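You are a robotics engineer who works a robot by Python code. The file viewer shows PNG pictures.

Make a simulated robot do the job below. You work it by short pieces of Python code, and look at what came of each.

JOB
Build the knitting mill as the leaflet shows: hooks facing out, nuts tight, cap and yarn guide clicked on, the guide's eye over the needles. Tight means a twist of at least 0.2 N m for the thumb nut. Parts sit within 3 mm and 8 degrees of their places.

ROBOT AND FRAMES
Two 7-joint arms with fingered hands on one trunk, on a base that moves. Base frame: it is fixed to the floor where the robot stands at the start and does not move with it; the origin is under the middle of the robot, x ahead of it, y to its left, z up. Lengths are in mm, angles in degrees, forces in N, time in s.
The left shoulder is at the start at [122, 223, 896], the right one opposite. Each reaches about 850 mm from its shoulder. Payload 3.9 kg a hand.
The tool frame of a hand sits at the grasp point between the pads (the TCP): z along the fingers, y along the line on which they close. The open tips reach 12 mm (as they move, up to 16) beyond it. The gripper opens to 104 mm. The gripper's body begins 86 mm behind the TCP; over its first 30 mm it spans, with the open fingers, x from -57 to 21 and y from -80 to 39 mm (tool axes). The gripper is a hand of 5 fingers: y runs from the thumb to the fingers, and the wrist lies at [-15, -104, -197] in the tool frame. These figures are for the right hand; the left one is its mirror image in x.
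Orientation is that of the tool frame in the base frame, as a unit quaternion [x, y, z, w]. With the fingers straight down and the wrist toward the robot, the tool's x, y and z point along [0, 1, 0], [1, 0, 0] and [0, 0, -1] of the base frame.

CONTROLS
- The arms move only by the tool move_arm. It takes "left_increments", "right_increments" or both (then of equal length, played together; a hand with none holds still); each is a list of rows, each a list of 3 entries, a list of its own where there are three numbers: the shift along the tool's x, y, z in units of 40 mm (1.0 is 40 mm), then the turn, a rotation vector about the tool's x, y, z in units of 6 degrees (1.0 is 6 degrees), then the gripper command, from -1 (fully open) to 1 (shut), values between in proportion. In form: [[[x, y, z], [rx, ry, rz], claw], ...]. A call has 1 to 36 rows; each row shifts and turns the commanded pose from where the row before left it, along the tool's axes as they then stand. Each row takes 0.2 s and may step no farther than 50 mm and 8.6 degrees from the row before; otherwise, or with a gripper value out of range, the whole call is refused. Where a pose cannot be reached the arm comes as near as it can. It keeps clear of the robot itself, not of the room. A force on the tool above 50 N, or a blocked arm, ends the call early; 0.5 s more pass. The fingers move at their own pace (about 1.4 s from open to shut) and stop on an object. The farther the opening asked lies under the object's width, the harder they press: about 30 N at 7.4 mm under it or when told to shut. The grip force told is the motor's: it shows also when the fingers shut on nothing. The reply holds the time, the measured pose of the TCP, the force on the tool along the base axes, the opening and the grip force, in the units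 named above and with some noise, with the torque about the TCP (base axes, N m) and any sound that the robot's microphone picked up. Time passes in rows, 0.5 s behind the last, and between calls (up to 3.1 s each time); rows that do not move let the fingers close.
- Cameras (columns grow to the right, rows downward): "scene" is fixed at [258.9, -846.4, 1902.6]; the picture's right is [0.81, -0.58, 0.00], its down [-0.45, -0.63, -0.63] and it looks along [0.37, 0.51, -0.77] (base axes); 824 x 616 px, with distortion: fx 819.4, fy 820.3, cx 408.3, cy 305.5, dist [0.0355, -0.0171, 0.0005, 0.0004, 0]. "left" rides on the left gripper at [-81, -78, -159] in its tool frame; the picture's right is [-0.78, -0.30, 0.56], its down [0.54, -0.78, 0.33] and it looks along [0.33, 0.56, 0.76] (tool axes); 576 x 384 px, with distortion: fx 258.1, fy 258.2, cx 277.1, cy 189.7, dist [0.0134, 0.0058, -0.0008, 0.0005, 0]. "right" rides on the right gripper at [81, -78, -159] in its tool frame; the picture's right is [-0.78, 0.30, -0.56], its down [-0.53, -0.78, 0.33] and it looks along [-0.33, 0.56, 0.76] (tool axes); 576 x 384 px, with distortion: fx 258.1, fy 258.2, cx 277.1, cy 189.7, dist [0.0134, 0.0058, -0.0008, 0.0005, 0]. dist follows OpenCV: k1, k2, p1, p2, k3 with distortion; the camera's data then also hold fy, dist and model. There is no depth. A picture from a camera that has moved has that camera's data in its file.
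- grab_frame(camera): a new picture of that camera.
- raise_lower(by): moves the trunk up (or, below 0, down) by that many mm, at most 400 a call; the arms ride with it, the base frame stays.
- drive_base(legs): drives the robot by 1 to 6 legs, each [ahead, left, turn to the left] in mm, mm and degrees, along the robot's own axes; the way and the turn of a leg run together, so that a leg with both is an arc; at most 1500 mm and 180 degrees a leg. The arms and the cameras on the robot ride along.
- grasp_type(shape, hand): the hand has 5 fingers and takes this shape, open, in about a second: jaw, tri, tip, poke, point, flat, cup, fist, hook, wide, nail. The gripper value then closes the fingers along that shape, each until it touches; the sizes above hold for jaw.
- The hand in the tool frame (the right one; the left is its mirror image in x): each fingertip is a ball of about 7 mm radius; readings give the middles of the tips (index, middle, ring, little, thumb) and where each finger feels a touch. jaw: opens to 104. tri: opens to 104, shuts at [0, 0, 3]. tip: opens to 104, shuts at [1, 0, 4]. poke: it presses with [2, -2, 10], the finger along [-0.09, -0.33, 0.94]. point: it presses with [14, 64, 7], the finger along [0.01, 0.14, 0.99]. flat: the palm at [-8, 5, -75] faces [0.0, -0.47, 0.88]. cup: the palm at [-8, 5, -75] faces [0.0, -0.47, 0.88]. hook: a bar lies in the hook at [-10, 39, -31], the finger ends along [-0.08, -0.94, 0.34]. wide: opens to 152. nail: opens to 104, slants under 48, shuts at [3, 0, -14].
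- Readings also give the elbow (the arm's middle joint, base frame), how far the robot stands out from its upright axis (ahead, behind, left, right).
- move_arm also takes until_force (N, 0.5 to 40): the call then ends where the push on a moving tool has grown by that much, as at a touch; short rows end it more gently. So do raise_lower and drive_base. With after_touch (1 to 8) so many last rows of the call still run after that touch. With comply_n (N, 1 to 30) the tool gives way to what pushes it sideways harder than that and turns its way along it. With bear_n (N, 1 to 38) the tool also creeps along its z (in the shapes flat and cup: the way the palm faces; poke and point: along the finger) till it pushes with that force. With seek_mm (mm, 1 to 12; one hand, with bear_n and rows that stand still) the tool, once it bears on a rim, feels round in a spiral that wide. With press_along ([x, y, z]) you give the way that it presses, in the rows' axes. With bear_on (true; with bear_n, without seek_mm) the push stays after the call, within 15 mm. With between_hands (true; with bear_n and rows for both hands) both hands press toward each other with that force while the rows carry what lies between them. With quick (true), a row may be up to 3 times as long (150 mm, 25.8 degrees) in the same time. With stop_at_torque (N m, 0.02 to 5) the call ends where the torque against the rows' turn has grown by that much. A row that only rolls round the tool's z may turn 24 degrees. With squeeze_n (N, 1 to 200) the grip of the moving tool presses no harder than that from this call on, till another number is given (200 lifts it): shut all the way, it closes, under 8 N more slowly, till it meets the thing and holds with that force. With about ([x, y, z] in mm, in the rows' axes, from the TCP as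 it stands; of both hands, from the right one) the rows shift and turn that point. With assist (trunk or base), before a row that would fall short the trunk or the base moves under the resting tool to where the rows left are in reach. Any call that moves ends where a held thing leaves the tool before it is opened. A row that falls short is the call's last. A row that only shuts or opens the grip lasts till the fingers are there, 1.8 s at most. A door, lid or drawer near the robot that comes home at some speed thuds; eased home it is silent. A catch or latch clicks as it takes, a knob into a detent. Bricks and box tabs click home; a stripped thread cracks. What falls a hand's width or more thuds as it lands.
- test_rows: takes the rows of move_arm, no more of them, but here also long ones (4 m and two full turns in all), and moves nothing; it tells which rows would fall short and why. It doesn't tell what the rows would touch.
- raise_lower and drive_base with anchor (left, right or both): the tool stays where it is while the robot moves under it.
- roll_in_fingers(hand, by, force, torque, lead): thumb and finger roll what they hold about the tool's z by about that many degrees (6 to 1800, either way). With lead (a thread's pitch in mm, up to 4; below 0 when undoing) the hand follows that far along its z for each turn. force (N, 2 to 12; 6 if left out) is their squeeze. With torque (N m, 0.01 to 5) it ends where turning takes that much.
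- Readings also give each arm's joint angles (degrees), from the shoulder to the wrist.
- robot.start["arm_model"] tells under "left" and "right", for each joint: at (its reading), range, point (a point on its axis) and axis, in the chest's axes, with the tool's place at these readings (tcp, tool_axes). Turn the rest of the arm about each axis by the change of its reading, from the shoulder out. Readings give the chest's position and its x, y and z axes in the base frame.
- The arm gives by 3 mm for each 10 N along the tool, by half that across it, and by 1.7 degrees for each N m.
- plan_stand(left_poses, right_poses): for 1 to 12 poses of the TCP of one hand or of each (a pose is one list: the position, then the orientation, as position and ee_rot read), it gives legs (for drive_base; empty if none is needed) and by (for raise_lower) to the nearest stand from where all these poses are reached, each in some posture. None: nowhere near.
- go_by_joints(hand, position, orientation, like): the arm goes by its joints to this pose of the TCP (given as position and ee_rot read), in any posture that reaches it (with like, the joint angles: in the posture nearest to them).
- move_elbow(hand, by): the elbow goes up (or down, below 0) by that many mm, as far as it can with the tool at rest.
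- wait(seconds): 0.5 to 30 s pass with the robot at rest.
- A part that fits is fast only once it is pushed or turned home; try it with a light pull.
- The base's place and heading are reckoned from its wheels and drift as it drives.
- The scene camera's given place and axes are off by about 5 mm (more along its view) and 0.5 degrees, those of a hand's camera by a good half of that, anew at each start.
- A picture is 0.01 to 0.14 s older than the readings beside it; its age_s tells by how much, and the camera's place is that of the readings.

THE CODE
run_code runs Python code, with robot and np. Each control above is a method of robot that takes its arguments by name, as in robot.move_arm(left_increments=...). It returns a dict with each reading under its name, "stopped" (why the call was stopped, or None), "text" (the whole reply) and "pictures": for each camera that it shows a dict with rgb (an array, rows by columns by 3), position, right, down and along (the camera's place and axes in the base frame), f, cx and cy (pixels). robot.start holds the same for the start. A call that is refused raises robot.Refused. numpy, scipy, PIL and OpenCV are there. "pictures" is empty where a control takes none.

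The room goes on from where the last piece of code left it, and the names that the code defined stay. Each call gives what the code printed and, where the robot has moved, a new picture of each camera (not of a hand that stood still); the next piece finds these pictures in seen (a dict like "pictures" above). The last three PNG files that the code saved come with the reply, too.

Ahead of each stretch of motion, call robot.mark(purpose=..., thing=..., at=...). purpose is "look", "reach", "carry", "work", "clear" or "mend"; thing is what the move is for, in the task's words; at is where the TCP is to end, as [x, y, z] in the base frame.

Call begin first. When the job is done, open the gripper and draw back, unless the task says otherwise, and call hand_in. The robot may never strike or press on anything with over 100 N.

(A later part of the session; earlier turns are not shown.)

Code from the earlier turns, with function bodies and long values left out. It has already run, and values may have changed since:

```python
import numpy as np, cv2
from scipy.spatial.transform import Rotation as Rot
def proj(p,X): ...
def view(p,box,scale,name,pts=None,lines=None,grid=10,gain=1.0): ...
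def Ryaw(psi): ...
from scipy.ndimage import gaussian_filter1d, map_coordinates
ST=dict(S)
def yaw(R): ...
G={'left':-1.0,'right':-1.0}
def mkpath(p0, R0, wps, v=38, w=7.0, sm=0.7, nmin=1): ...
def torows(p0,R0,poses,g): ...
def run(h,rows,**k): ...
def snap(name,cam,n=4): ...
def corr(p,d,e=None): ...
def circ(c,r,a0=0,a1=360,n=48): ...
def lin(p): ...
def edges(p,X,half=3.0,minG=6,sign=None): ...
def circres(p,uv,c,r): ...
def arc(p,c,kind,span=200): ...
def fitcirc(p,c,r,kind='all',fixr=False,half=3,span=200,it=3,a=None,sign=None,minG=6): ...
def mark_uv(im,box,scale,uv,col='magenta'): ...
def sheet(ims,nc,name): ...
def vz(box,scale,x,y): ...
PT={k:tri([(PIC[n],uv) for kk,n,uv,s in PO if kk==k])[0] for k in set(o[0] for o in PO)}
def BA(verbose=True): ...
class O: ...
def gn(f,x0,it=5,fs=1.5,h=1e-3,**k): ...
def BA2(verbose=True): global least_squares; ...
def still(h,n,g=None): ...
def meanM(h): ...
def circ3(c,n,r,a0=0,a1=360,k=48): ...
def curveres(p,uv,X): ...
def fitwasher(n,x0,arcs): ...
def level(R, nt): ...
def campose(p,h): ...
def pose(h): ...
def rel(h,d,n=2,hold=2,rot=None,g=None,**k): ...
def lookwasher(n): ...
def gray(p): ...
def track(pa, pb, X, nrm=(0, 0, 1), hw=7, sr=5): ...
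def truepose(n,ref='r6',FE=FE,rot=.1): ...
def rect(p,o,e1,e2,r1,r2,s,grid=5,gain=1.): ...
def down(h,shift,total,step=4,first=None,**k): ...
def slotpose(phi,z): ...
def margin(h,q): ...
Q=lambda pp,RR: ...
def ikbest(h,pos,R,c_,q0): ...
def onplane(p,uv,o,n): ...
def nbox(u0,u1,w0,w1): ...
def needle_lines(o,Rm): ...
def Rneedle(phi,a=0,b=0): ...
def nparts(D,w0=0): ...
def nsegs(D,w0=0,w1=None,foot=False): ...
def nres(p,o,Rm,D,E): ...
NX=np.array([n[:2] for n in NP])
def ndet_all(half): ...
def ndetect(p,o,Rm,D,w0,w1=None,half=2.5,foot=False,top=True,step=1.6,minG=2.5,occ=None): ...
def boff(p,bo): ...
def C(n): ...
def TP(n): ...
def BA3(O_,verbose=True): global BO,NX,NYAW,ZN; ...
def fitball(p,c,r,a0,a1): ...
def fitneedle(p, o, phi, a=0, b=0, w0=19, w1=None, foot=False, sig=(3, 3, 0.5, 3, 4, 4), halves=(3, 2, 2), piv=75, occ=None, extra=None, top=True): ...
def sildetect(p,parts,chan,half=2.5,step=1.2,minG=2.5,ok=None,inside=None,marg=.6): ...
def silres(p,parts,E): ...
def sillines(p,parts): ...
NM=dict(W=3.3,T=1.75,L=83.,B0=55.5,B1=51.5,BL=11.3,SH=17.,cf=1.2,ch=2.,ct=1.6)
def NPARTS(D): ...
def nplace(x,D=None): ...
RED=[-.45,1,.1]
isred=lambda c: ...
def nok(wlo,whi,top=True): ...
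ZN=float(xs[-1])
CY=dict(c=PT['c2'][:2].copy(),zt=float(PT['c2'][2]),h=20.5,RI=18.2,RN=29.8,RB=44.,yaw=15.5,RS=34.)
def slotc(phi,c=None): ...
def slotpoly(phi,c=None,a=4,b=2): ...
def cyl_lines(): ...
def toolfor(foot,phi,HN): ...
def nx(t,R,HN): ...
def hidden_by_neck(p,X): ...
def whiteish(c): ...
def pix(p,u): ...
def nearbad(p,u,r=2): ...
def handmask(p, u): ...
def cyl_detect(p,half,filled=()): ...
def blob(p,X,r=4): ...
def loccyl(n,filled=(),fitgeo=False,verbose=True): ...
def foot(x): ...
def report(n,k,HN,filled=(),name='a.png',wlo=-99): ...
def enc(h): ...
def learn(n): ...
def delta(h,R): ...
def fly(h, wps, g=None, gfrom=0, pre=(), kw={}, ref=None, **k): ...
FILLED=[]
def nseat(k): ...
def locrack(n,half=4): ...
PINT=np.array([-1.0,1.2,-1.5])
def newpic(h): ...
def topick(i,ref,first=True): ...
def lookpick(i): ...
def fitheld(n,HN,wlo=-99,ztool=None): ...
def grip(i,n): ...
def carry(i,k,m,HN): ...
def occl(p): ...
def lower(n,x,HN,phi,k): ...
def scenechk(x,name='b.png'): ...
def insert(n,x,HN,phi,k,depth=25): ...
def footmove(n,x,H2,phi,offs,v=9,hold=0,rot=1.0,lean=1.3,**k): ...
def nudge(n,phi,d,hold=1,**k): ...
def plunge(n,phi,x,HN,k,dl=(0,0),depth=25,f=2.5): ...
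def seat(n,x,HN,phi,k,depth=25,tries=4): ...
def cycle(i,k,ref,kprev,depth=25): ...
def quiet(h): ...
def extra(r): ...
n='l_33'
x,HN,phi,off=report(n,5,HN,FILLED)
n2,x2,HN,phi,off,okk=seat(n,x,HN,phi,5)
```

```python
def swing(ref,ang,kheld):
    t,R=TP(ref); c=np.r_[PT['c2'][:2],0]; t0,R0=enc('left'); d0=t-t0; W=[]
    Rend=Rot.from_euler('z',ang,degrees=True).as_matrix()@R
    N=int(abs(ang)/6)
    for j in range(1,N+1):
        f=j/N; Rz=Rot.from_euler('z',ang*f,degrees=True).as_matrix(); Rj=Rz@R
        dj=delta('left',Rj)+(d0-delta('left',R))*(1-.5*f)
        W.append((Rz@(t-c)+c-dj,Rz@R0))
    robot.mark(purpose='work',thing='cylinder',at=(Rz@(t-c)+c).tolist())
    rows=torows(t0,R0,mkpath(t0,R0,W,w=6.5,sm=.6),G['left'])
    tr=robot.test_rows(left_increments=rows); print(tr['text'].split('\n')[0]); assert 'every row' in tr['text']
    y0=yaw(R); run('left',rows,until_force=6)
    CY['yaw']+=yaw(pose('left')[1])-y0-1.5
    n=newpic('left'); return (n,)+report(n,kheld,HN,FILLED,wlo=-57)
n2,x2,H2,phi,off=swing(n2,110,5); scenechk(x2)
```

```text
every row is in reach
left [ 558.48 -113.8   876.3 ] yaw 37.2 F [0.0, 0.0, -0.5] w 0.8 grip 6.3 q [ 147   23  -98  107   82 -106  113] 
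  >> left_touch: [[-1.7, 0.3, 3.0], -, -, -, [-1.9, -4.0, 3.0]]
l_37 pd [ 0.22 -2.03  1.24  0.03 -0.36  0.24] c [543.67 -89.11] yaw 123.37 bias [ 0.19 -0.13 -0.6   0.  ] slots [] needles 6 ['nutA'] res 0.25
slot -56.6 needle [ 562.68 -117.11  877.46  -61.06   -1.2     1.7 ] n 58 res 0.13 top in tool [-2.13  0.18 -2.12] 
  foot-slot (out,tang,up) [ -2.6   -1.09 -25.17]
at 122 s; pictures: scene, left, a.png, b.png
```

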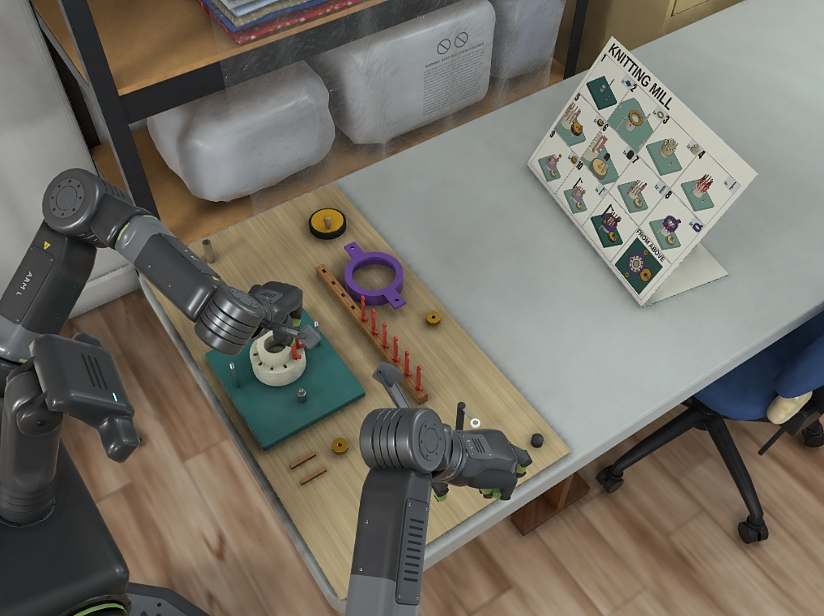

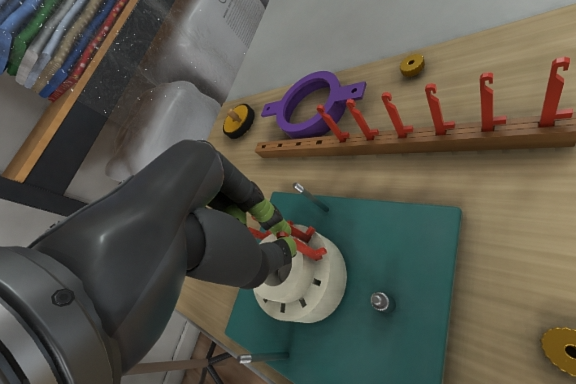

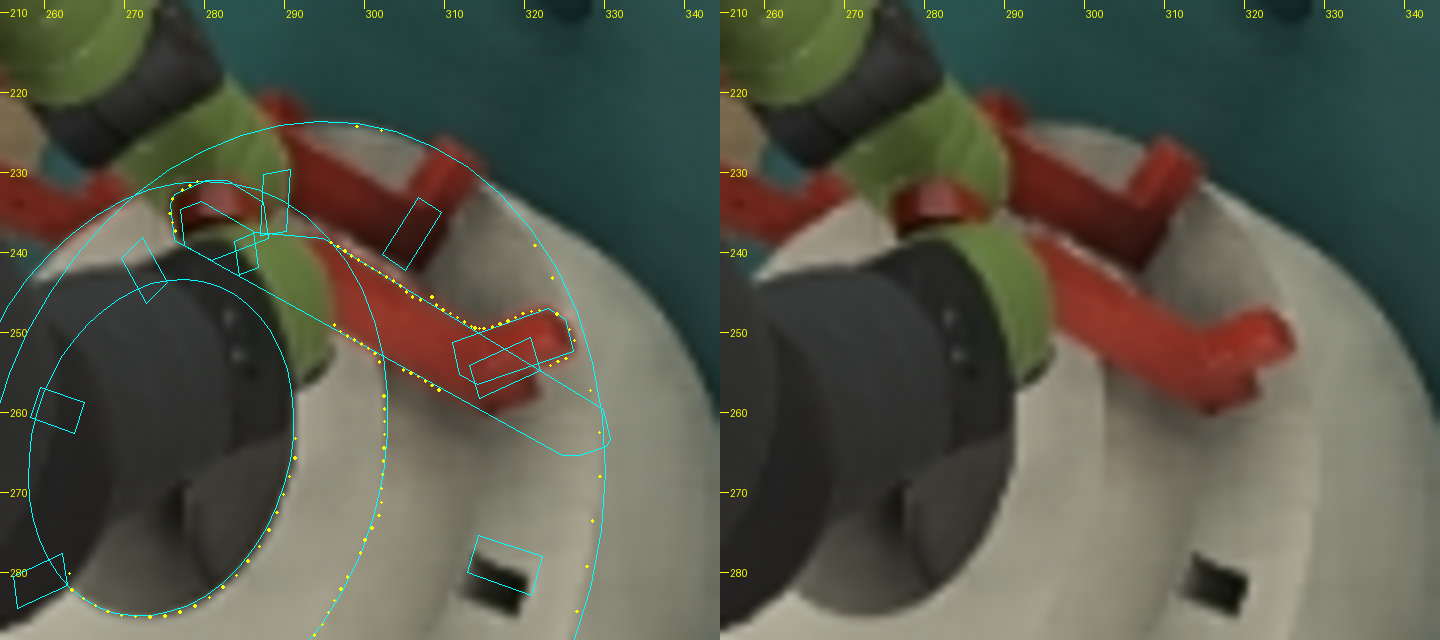

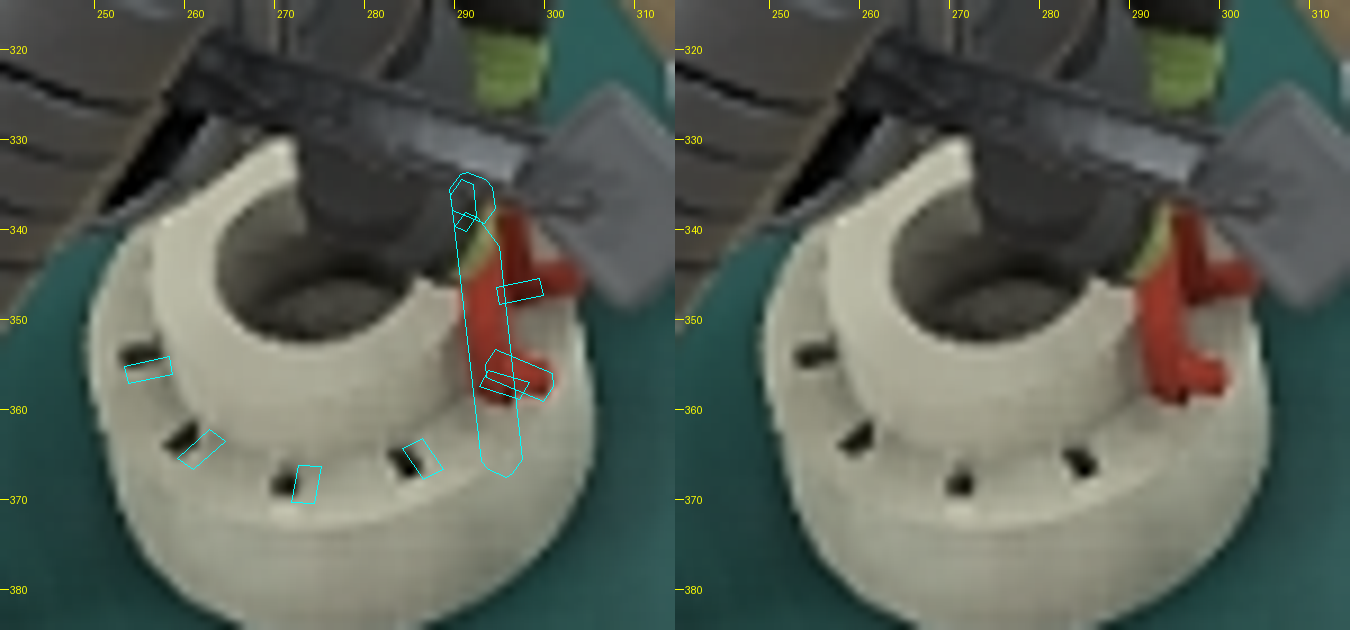

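```python
def coarseyaw(n,rng=12):
    p=C(n); g=gray(p); best=[]
    for d in np.arange(-rng,rng+.1,.5):
        v=[]
        for k in range(10):
            if k in FILLED: continue
            X=slotc(CY['yaw']+d+36*k); u=proj(p,X)[0]
            X0=slotc(CY['yaw']+36*k); u0=proj(p,X0)[0]
            if hidden_by_neck(p,X0) or nearbad(p,u0) or (p['cam']=='left' and handmask(p,u0)): continue
            v.append(map_coordinates(g,[[u[1]],[u[0]]],order=1)[0])
        best.append((np.mean(v) if v else 999,d))
    if min(best)[0]<900: CY['yaw']+=min(best)[1]
coarseyaw(n2); x2,H2,phi,off=report(n2,5,HN,FILLED+[5],wlo=-57)
HNT=(np.array([-1.7,1.7,-1.2]),Rot.from_rotvec([4,0,1],degrees=True).as_matrix()@Ryaw(0).T@Rneedle(-90))
n2,x2,HN,phi,off,okk=cycle(4,4,n2,5)
```

```text
l_37 pd [ 0.37 -2.75  0.66  0.15 -0.25  0.14] c [543.75 -88.48] yaw 119.05 bias [ 0.4   0.09 -0.26  0.15] slots [(1, 3), (2, 16), (3, 17), (4, 15)] needles 6 ['nutA'] res 0.28
slot -60.9 needle [ 562.88 -117.37  878.21  -60.48   -1.46    1.96] n 50 res 0.14 top in tool [-2.27  0.27 -2.12] 
  foot-slot (out,tang,up) [ -2.12   0.52 -24.4 ]
left [ 559.42 -113.44  873.48] yaw 37.0 F [0.1, 0.4, 0.7] w 7.6 grip 0.0 q [ 147   24  -98  107   82 -106  113] 
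  >> left_mean force: [-0.23, -0.21, 0.14] | left_touch: [[4.0, 15.9, 4.8], -, -, -, -] | right_mean force: [0.02, 0.05, 0.22]
left [703.86 -88.17 842.11] yaw -2.2 F [0.3, -0.3, 0.5] w 15.9 grip 0.0 q [134  30 -96  82  78 -73  52] 
l_38 pd [-1.17 -0.39  1.69 -0.52  0.05  0.18] needles [(4, 53), (5, 56), (6, 60), (7, 59), (8, 61), (9, 97)] ['nutA'] 0 res 0.33
needle top in tool [-3.15  1.99 -2.25] [-0.7, 15.8, 3.9] [0.7, -15.3, 3.5]
left [706.11 -90.23 842.64] yaw -2.2 F [-0.6, -0.1, 0.0] w 1.4 grip 7.2 q [134  30 -96  82  78 -73  52] 
  >> left_mean force: [-0.06, 0.13, 0.16] | left_touch: [[-0.5, 2.5, 3.8], -, -, -, [-0.6, -2.4, 3.1]] | right_mean force: [-0.24, 0.39, 0.13]
l_39 pd [-1.13  0.51  0.31 -0.61  0.12  0.13] needles [(5, 53), (6, 59), (7, 57), (8, 60), (9, 92)] ['nutA'] 0 res 0.35
top in tool after the pinch [-1.25  0.79 -0.78] [-2.7, 6.5, 4.2] [-0.9, -7.5, 3.2]
left [ 534.16 -124.6   924.11] yaw -6.1 F [1.2, -0.3, 0.0] w 0.1 grip 6.9 q [147  38 -88 114  85 -86  71] 
  >> left_touch: [[-0.4, 1.6, 3.2], -, -, -, [-1.7, -1.2, 3.6]]
l_40 pd [-1.78 -1.51 -1.09  0.08 -0.03 -0.03] c [543.04 -87.56] yaw 123.04 bias [ 0.22  0.07 -0.09  0.14] slots [(0, 7), (1, 13), (2, 14), (3, 12), (4, 9)] needles 5 ['nutA', 'nB'] res 0.26
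slot -93.0 needle [ 540.91 -124.67  927.55  -99.75   -2.86   -1.45] n 35 res 0.08 top in tool [ 1.57  5.58 -0.79] 
  foot-slot (out,tang,up) [ 4.99 -4.65 24.99]
left [ 534.24 -122.31  904.48] yaw 0.2 F [-0.4, 0.0, 0.3] w 0.1 grip 7.4 q [147  35 -91 118  79 -90  82] 
  >> left_touch: [[-0.2, 3.1, 3.9], -, -, -, [-1.4, 0.0, 3.8]]
l_41 pd [-0.34 -1.57  0.33  0.07 -0.03  0.02] c [543.14 -87.66] yaw 122.82 bias [ 0.32  0.16 -0.05  0.18] slots [(0, 5), (1, 15), (2, 15), (3, 13)] needles 5 ['nutA', 'nB'] res 0.22
slot -93.2 needle [ 537.48 -126.18  905.84  -95.28    1.83    3.54] n 51 res 0.09 top in tool [-2.12  1.71 -0.77] 
  foot-slot (out,tang,up) [-0.15 -0.62  3.36]
left [ 535.98 -123.64  903.3 ] yaw 0.2 F [0.4, 0.5, -0.3] w 0.1 grip 7.3 q [147  35 -92 118  79 -90  82] 
  >> left_touch: [[-1.4, 2.4, 3.8], -, -, -, [-1.0, -1.0, 4.2]]
l_42 pd [-0.75 -0.88  0.35  0.1  -0.07 -0.02] c [543.08 -87.81] yaw 122.85 bias [ 0.31  0.15 -0.11  0.17] slots [(0, 5), (1, 15), (2, 16), (3, 13)] needles 5 ['nutA', 'nB'] res 0.23
slot -93.1 needle [ 538.59 -127.03  904.51  -96.22    2.19    4.12] n 48 res 0.06 top in tool [-2.31  1.61 -0.77] 
  foot-slot (out,tang,up) [-0.29  1.22  2.1 ]
left [ 535.28 -122.86  902.63] yaw 0.1 F [0.3, -0.6, 1.2] w 0.1 grip 6.6 q [147  35 -92 118  79 -90  82] 
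  >> left_touch: [[-1.1, 2.7, 3.4], -, -, -, [-1.8, -1.0, 4.2]]
l_43 pd [-0.47 -2.06  0.42  0.24 -0.06 -0.04] c [543.11 -87.72] yaw 122.87 bias [ 0.33  0.11 -0.03  0.18] slots [(0, 5), (1, 15), (2, 16), (3, 13)] needles 5 ['nutA', 'nB'] res 0.23
slot -93.1 needle [ 538.45 -126.7   904.01  -95.05    1.78    3.62] n 50 res 0.06 top in tool [-2.21  1.73 -0.76] 
  foot-slot (out,tang,up) [0.12 0.27 1.53]
left [ 534.9  -122.26  875.1 ] yaw 0.2 F [-0.8, 1.6, 1.7] w 0.1 grip 6.5 q [146  36 -94 121  76 -88  85] 
  >> left_touch: [[-1.3, 3.4, 3.8], -, -, -, [-1.8, -1.4, 4.8]]
l_44 pd [-0.98 -1.96  0.07  0.05 -0.08  0.04] c [543.12 -88.47] yaw 122.50 bias [ 0.55  0.24 -0.06  0.23] slots [(0, 5), (1, 16), (2, 17), (3, 15)] needles 5 ['nutA', 'nB'] res 0.24
slot -93.5 needle [ 538.48 -125.69  877.13  -94.01    2.69    4.13] n 44 res 0.10 top in tool [-1.71  1.79 -0.77] 
  foot-slot (out,tang,up) [ -2.41   1.65 -25.25]
IN
at 137 s; pictures: scene, left, c.png, a.png, b.png
```

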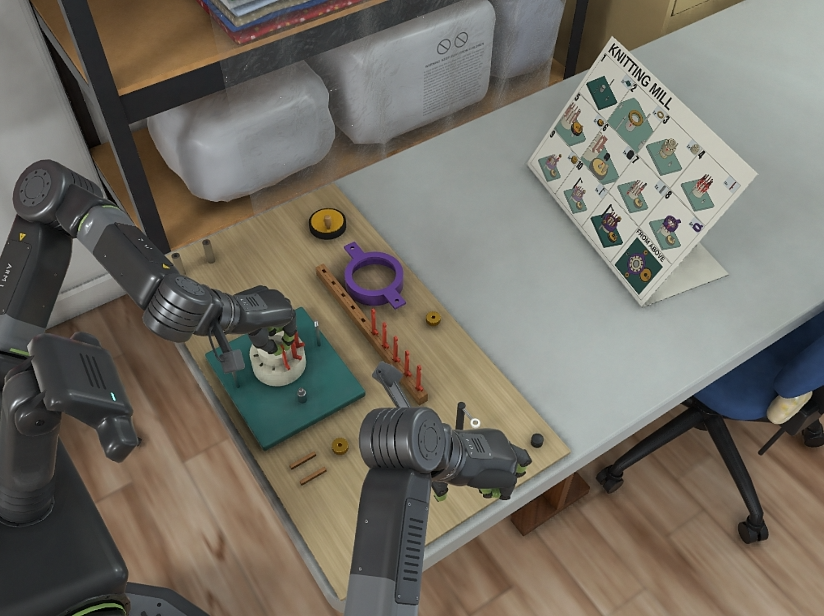

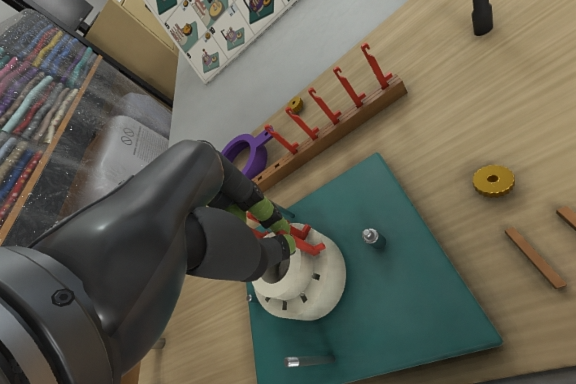

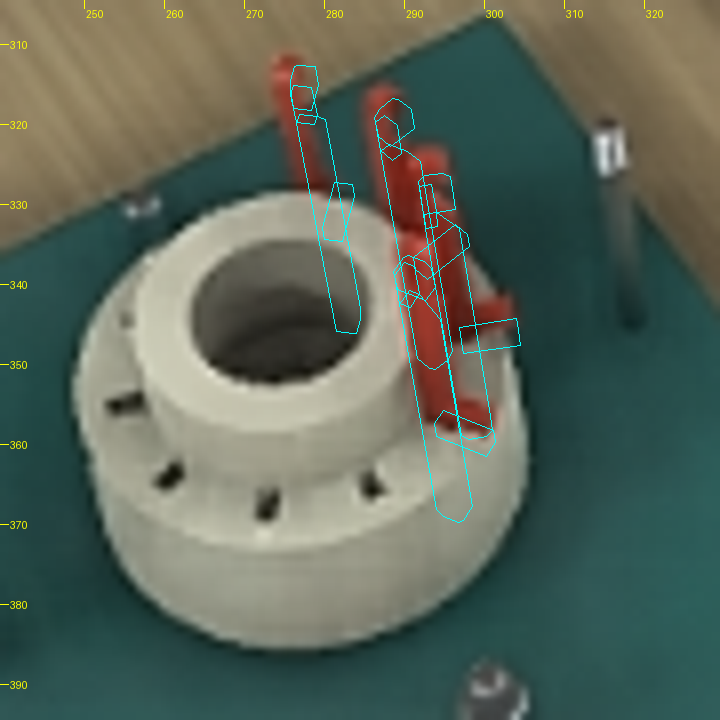

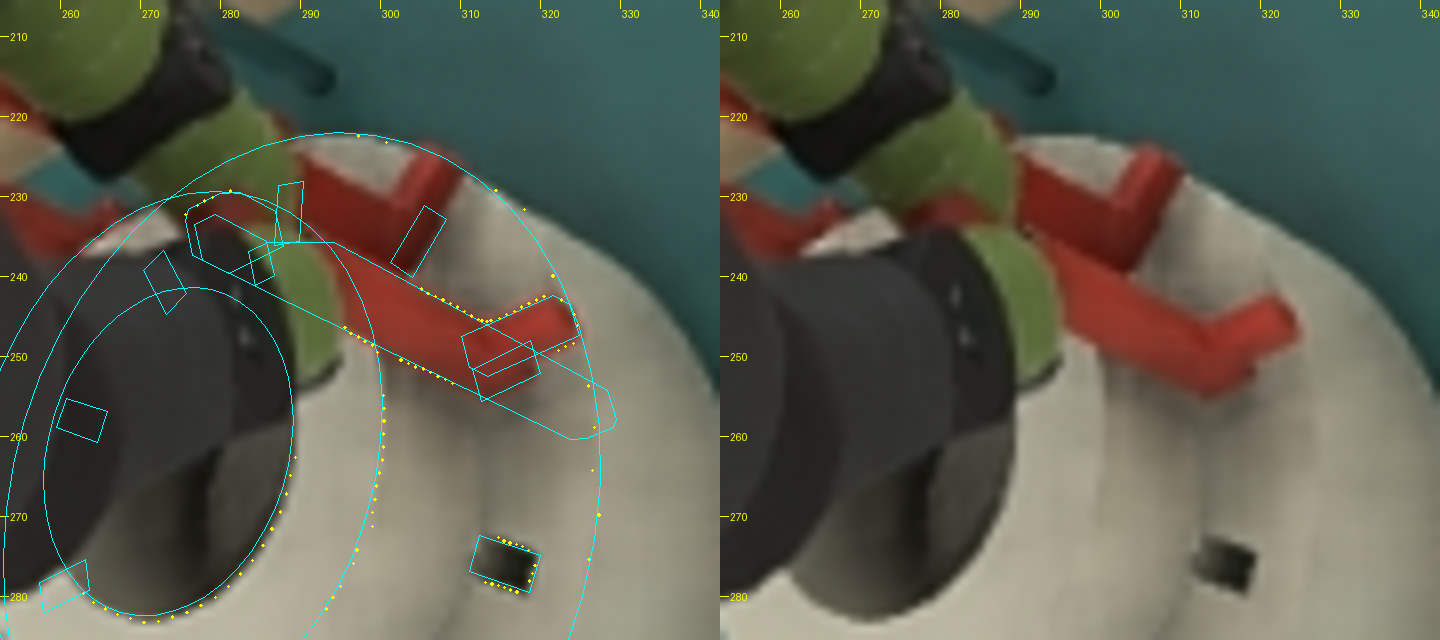

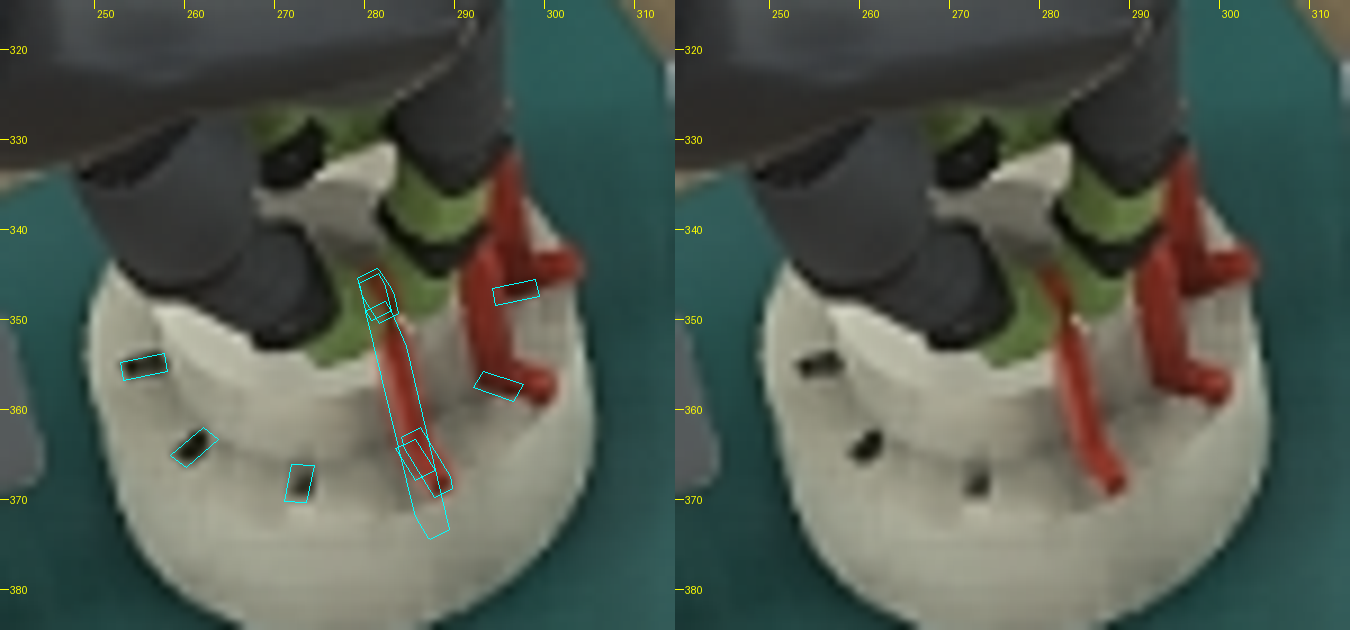

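```python
def fitheld(n,HN,wlo=-99,ztool=None,stop=.45):
    p=C(n); t,R=TP(n); x0=nx(t,R,HN); x=x0.copy(); zt=HN[0][2] if ztool is None else ztool; oc=occl(p); o1=nok(wlo,-17)
    slots=[slotpoly(CY['yaw']+36*k) for k in range(10)]; hs=[proj(p,s).astype(np.float32) for s in slots if not hidden_by_neck(p,s.mean(0))]
    def ok(k,i0,i1,f,u):
        if not o1(k,i0,i1,f,u) or oc(u): return False
        return k!=1 or not any(cv2.pointPolygonTest(h,(float(u[0]),float(u[1])),True)>-1 for h in hs)
    for hf in(5,4,3,2,1.5,1.5):
        E=sildetect(p,nplace(x),RED,hf,ok=ok,inside=isred,step=1.)
        if hf>2: E=E[E[:,0]<sum(len(b) for b in NPARTS(NM)[:2])]
        f=lambda x:np.r_[(silres(p,nplace(x),E)-.12)/.3,((R.T@(x[:3]-t))[2]-zt)/.1,(x[:2]-x0[:2])/stop,(x[3:]-x0[3:])/[3,3,3]]
        o=gn(f,x,it=3,fs=1.); x=o.x
    return x,(R.T@(x[:3]-t),R.T@Rneedle(*x[3:])),E,np.median(abs(o.fun))*.3
# check on the earlier hover picture
sv=(CY['yaw'],CY['c'].copy()); CY['yaw']=123.04; print(fitheld('l_40',(np.r_[HNT[0][:2],-.78],HNT[1]))[:2][0]); CY['yaw'],CY['c']=sv
n2,x2,HN,phi,off,okk=cycle(5,3,n2,4,depth=23)
```

```text
[ 536.82 -127.63  927.29  -99.16   -0.3     1.17]
left [ 534.83 -122.66  875.01] yaw 0.2 F [0.2, 0.0, 0.0] w 8.9 grip 0.0 q [146  36 -94 121  77 -88  85] 
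  >> left_mean force: [0.29, 0.22, 0.31] | right_mean force: [0.12, -0.13, -0.01]
left [ 705.61 -124.91  842.32] yaw -2.1 F [0.3, 0.4, -0.4] w 14.8 grip 0.0 q [134  25 -97  80  78 -73  56] 
l_45 pd [-1.52  0.98  0.63 -0.36  0.06  0.03] needles [(5, 56), (6, 55), (7, 59), (8, 56), (9, 65)] ['nutA'] 0 res 0.30
needle top in tool [-1.45  0.8  -1.54] [0.6, 14.9, 4.9] [0.1, -16.1, 3.0]
left [ 705.46 -125.04  842.68] yaw -2.1 F [0.2, -0.3, 1.5] w 0.0 grip 6.5 q [134  25 -97  80  78 -73  56] 
  >> left_mean force: [0.09, 0.1, 0.37] | left_touch: [[-0.6, -0.8, 4.8], -, -, -, [-0.3, -6.1, 3.1]] | right_mean force: [-0.05, 0.35, -0.01]
l_46 pd [-1.35  0.95  1.35 -0.31  0.07  0.02] needles [(6, 55), (7, 59), (8, 57), (9, 66)] ['nutA'] 0 res 0.35
top in tool after the pinch [-1.52  0.7  -1.82] [-2.6, 3.6, 4.0] [0.2, -9.9, 3.4]
left [ 516.01 -114.77  924.23] yaw -38.5 F [0.1, 0.6, 0.2] w 0.0 grip 7.1 q [140  48 -80 114  97 -74  34] 
  >> left_touch: [[-0.8, -0.3, 4.4], -, -, -, [-0.6, -3.1, 4.8]]
l_47 pd [-2.96 -1.15 -1.03  0.33 -0.06 -0.14] c [542.75 -87.51] yaw 123.11 bias [ 0.27  0.07 -0.03  0.21] slots [(0, 13), (1, 14), (2, 12), (3, 12), (9, 5)] needles 4 ['nB'] res 0.27
slot -128.9 needle [ 517.67 -115.07  928.62 -129.6     2.49   -0.26] n 33 res 0.10 top in tool [-0.24  0.49 -1.82] 
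  foot-slot (out,tang,up) [ 3.83  1.44 26.  ]
left [ 517.32 -114.79  902.48] yaw -37.9 F [-0.4, -0.5, -0.8] w 0.0 grip 7.5 q [140  47 -83 115  96 -74  35] 
  >> left_touch: [[-2.5, 0.8, 4.6], -, -, -, [-1.1, -3.6, 3.8]]
l_48 pd [-1.56 -0.17 -0.09  0.36 -0.02 -0.13] c [542.69 -87.69] yaw 123.02 bias [ 0.41  0.14 -0.02  0.18] slots [(0, 16), (1, 14), (2, 13), (9, 4)] needles 4 ['nB'] res 0.21
slot -129.0 needle [ 517.76 -115.51  905.06 -134.78   -1.15    1.51] n 65 res 0.09 top in tool [-1.15  0.26 -1.8 ] 
  foot-slot (out,tang,up) [ 1.13 -3.34  2.42]
left [ 519.77 -116.27  901.1 ] yaw -37.9 F [0.3, -0.7, -0.1] w 0.0 grip 7.3 q [140  46 -83 114  96 -74  35] 
  >> left_touch: [[-2.1, 2.2, 3.8], -, -, -, [-1.1, -1.6, 3.9]]
l_49 pd [-2.55 -0.35  0.1   0.22 -0.05 -0.08] c [542.65 -87.55] yaw 122.97 bias [ 0.37  0.13 -0.04  0.22] slots [(0, 16), (1, 16), (2, 15), (9, 3)] needles 4 ['nB'] res 0.20
slot -129.0 needle [ 521.22 -118.69  904.18 -131.36   -3.64    1.43] n 54 res 0.10 top in tool [-2.28  1.2  -1.8 ] 
  foot-slot (out,tang,up) [ 1.56 -2.31  1.69]
left [ 523.92 -115.28  902.17] yaw -38.0 F [-0.5, -0.5, 0.3] w 0.0 grip 7.0 q [140  46 -83 114  96 -74  34] 
  >> left_touch: [[-2.5, 2.5, 4.5], -, -, -, [-0.2, -1.4, 4.8]]
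l_50 pd [-1.85 -0.42 -0.09  0.22 -0.1  -0.06] c [542.75 -87.32] yaw 122.84 bias [0.33 0.07 0.04 0.25] slots [(0, 15), (1, 16), (2, 15), (9, 3)] needles 4 ['nB'] res 0.23
slot -129.2 needle [ 524.85 -118.26  904.92 -131.86   -3.98    1.25] n 51 res 0.08 top in tool [-2.26  1.44 -1.81] 
  foot-slot (out,tang,up) [-0.63 -0.11  2.45]
left [ 523.5  -113.7   875.41] yaw -37.9 F [-0.4, 0.6, 2.2] w 0.0 grip 7.1 q [137  47 -84 116  92 -72  36] 
  >> left_touch: [[-1.6, 1.8, 4.2], -, -, -, [-1.1, -2.1, 3.8]]
l_51 pd [-3.51 -0.89 -1.3   0.12 -0.1  -0.12] c [542.67 -88.07] yaw 123.93 bias [ 0.41  0.13 -0.03  0.28] slots [(0, 16), (1, 16), (2, 15), (9, 4)] needles 3 ['nB'] res 0.26
slot -128.1 needle [ 525.35 -116.1   880.3  -129.54   -2.32    0.2 ] n 39 res 0.20 top in tool [-1.7   1.38 -1.83] 
  foot-slot (out,tang,up) [ -1.44   0.24 -22.32]
IN
at 151 s; pictures: scene, left, c.png, a.png, b.png
```

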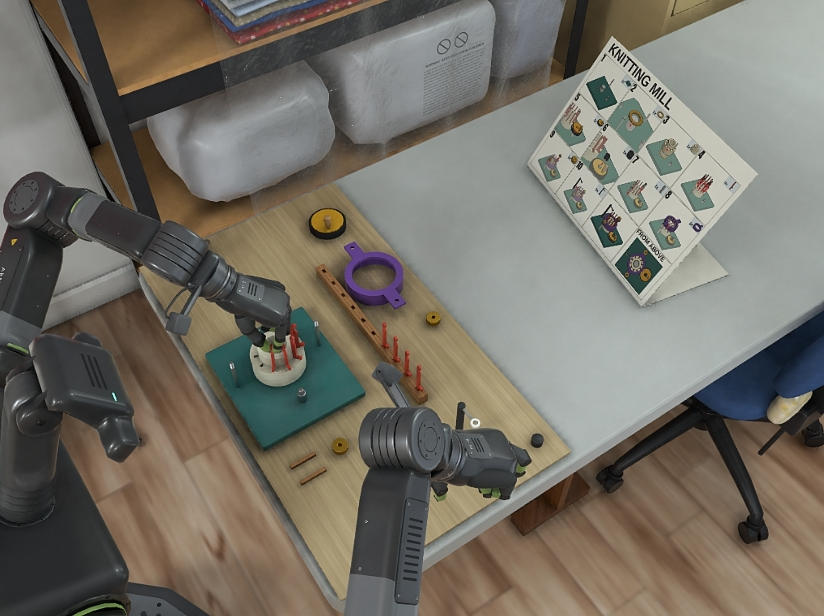

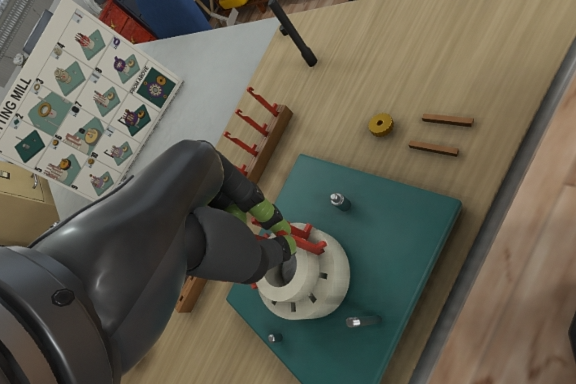

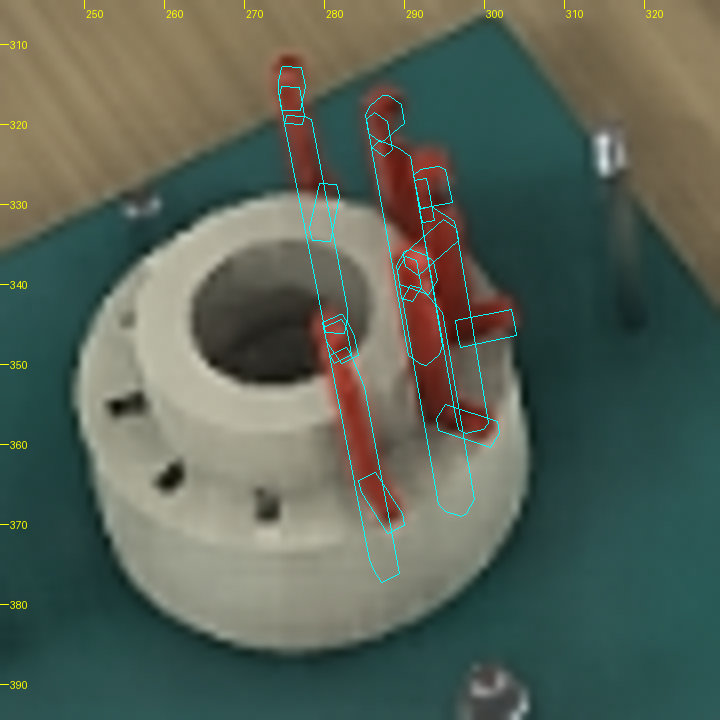

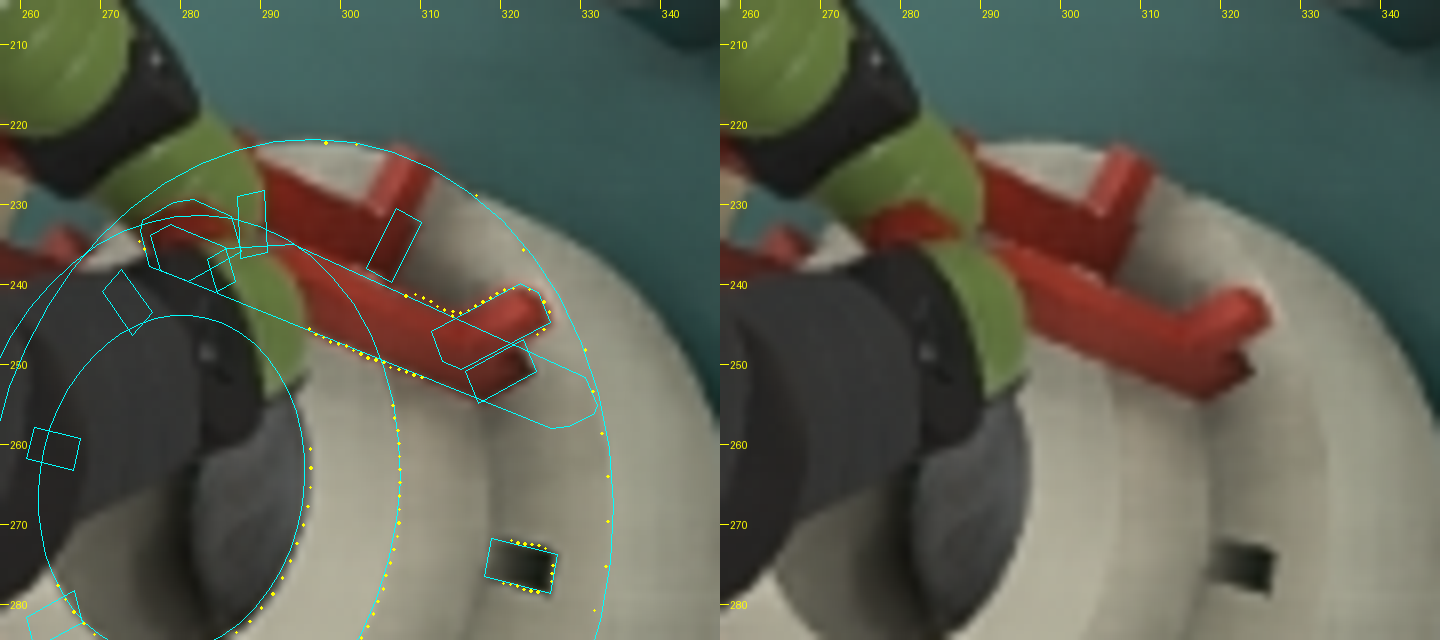

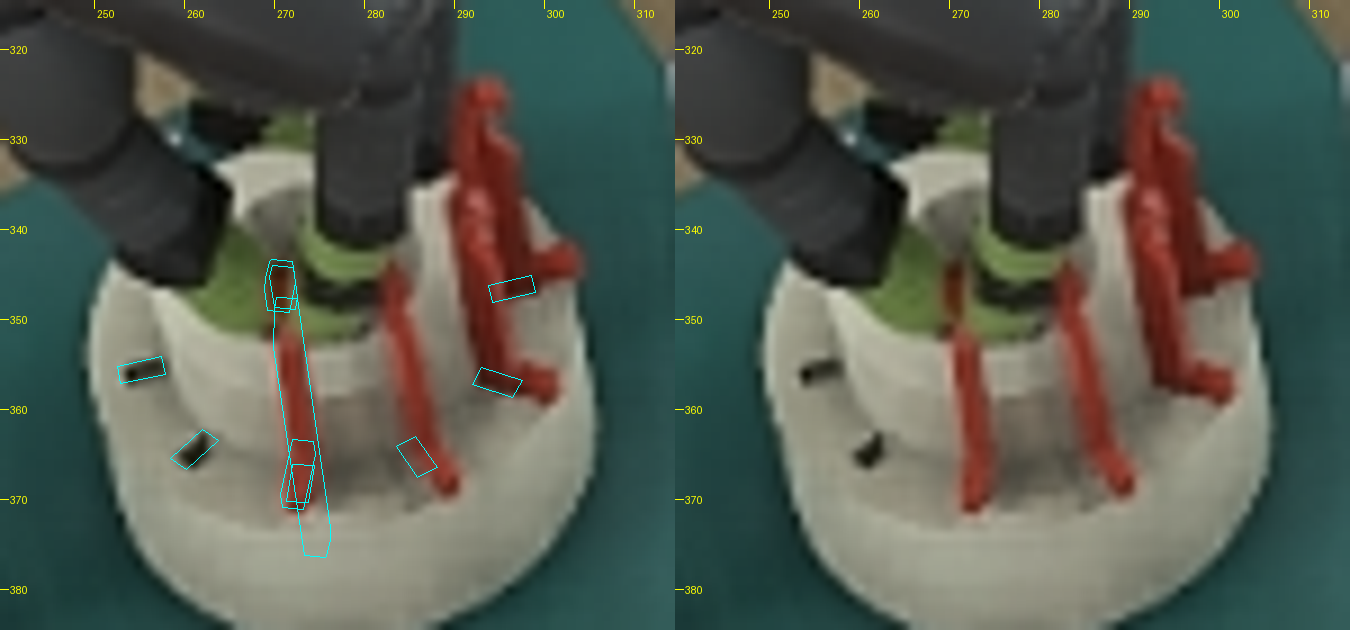

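```python
n2,x2,HN,phi,off,okk=cycle(6,2,n2,3,depth=23)
```

```text
left [ 523.64 -113.82  874.96] yaw -37.9 F [-0.3, -0.8, -0.2] w 10.2 grip 0.0 q [137  47 -84 116  92 -72  36] 
  >> left_mean force: [-0.46, 0.04, 0.33] | left_touch: [[4.2, 19.9, 4.7], -, -, -, -] | right_mean force: [-0.08, 0.14, -0.03]
left [ 704.68 -158.78  842.98] yaw -2.9 F [0.3, -0.1, -0.3] w 15.7 grip 0.0 q [134  21 -96  78  78 -74  57] 
l_52 pd [-2.02 -0.59  1.17 -0.13 -0.    0.15] needles [(6, 56), (7, 55), (8, 59), (9, 58)] [] 0 res 0.32
needle top in tool [-1.34 -0.56 -0.8 ] [0.3, 15.2, 3.9] [0.2, -15.7, 2.8]
left [ 702.13 -158.88  841.91] yaw -2.8 F [0.8, -0.2, -0.4] w 0.0 grip 7.2 q [134  21 -96  78  78 -74  58] 
  >> left_mean force: [-0.02, -0.42, 0.25] | left_touch: [[-1.2, 0.0, 3.8], -, -, -, [-1.8, -4.1, 2.9]] | right_mean force: [0.01, -0.12, -0.02]
l_53 pd [-1.41 -0.93  0.91 -0.12  0.01  0.09] needles [(7, 54), (8, 59), (9, 57)] [] 0 res 0.27
top in tool after the pinch [-0.43  2.03 -1.85] [-2.1, 4.1, 4.0] [-0.7, -9.4, 3.2]
left [504.24 -98.35 925.4 ] yaw -72.7 F [0.2, 0.6, -0.3] w 0.0 grip 6.3 q [129  49 -70 104 117 -77 -10] 
  >> left_touch: [[-1.9, 0.5, 4.0], -, -, -, [-1.2, -3.3, 2.5]]
l_54 pd [-2.34  0.21 -1.15  0.11 -0.01 -0.04] c [543.01 -89.03] yaw 127.76 bias [0.32 0.23 0.12 0.23] slots [(0, 14), (1, 12), (2, 11), (9, 13)] needles 0 [] res 0.28
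slot -160.2 needle [ 505.23  -99.48  929.3  -164.33   -2.04    1.19] n 37 res 0.06 top in tool [-1.08  0.75 -1.85] 
  foot-slot (out,tang,up) [ 3.33 -5.82 26.69]
left [ 507.11 -101.18  902.43] yaw -69.3 F [0.0, 0.6, -0.7] w 0.0 grip 6.9 q [126  52 -70 109 113 -72  -6] 
  >> left_touch: [[-1.5, -0.3, 3.5], -, -, -, [-0.6, -4.1, 2.2]]
l_55 pd [-2.54  0.68 -1.73  0.15 -0.01 -0.02] c [543.02 -89.14] yaw 127.65 bias [0.4  0.26 0.05 0.22] slots [(0, 16), (1, 15), (9, 14)] needles 0 [] res 0.28
slot -160.4 needle [ 508.1  -100.98  906.58 -162.12   -0.42    0.96] n 46 res 0.07 top in tool [-0.86  0.46 -1.85] 
  foot-slot (out,tang,up) [ 1.63 -1.16  3.9 ]
left [ 510.22 -100.7   899.  ] yaw -69.2 F [-0.6, -0.4, 0.6] w 0.0 grip 7.8 q [126  52 -71 108 113 -72  -7] 
  >> left_touch: [[-1.3, 0.4, 4.4], -, -, -, [-1.5, -4.0, 3.3]]
l_56 pd [-2.36 -0.2  -3.02  0.07  0.02 -0.05] c [543.07 -88.99] yaw 127.78 bias [0.38 0.2  0.03 0.22] slots [(0, 16), (1, 15), (9, 14)] needles 0 [] res 0.18
slot -160.2 needle [ 510.12 -101.12  904.47 -162.37   -0.49    0.86] n 45 res 0.05 top in tool [-1.04  0.61 -1.85] 
  foot-slot (out,tang,up) [ 0.02 -0.4   1.79]
left [ 510.15 -100.8   873.8 ] yaw -68.8 F [-0.3, 0.2, 0.1] w 0.0 grip 7.3 q [123  53 -72 111 111 -69  -7] 
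  >> left_touch: [[-1.6, 1.3, 3.6], -, -, -, [-1.2, -3.6, 2.8]]
l_57 pd [-2.57 -0.07 -0.66  0.09  0.02 -0.07] c [543.01 -88.97] yaw 128.12 bias [0.47 0.16 0.04 0.23] slots [(0, 17), (1, 15), (9, 16)] needles 0 [] res 0.26
slot -159.9 needle [ 511.65 -102.02  877.67 -162.01   -1.15    0.43] n 41 res 0.09 top in tool [-0.91  0.56 -1.85] 
  foot-slot (out,tang,up) [ -0.56  -0.2  -25.  ]
IN
at 166 s; pictures: scene, left, c.png, a.png, b.png
```

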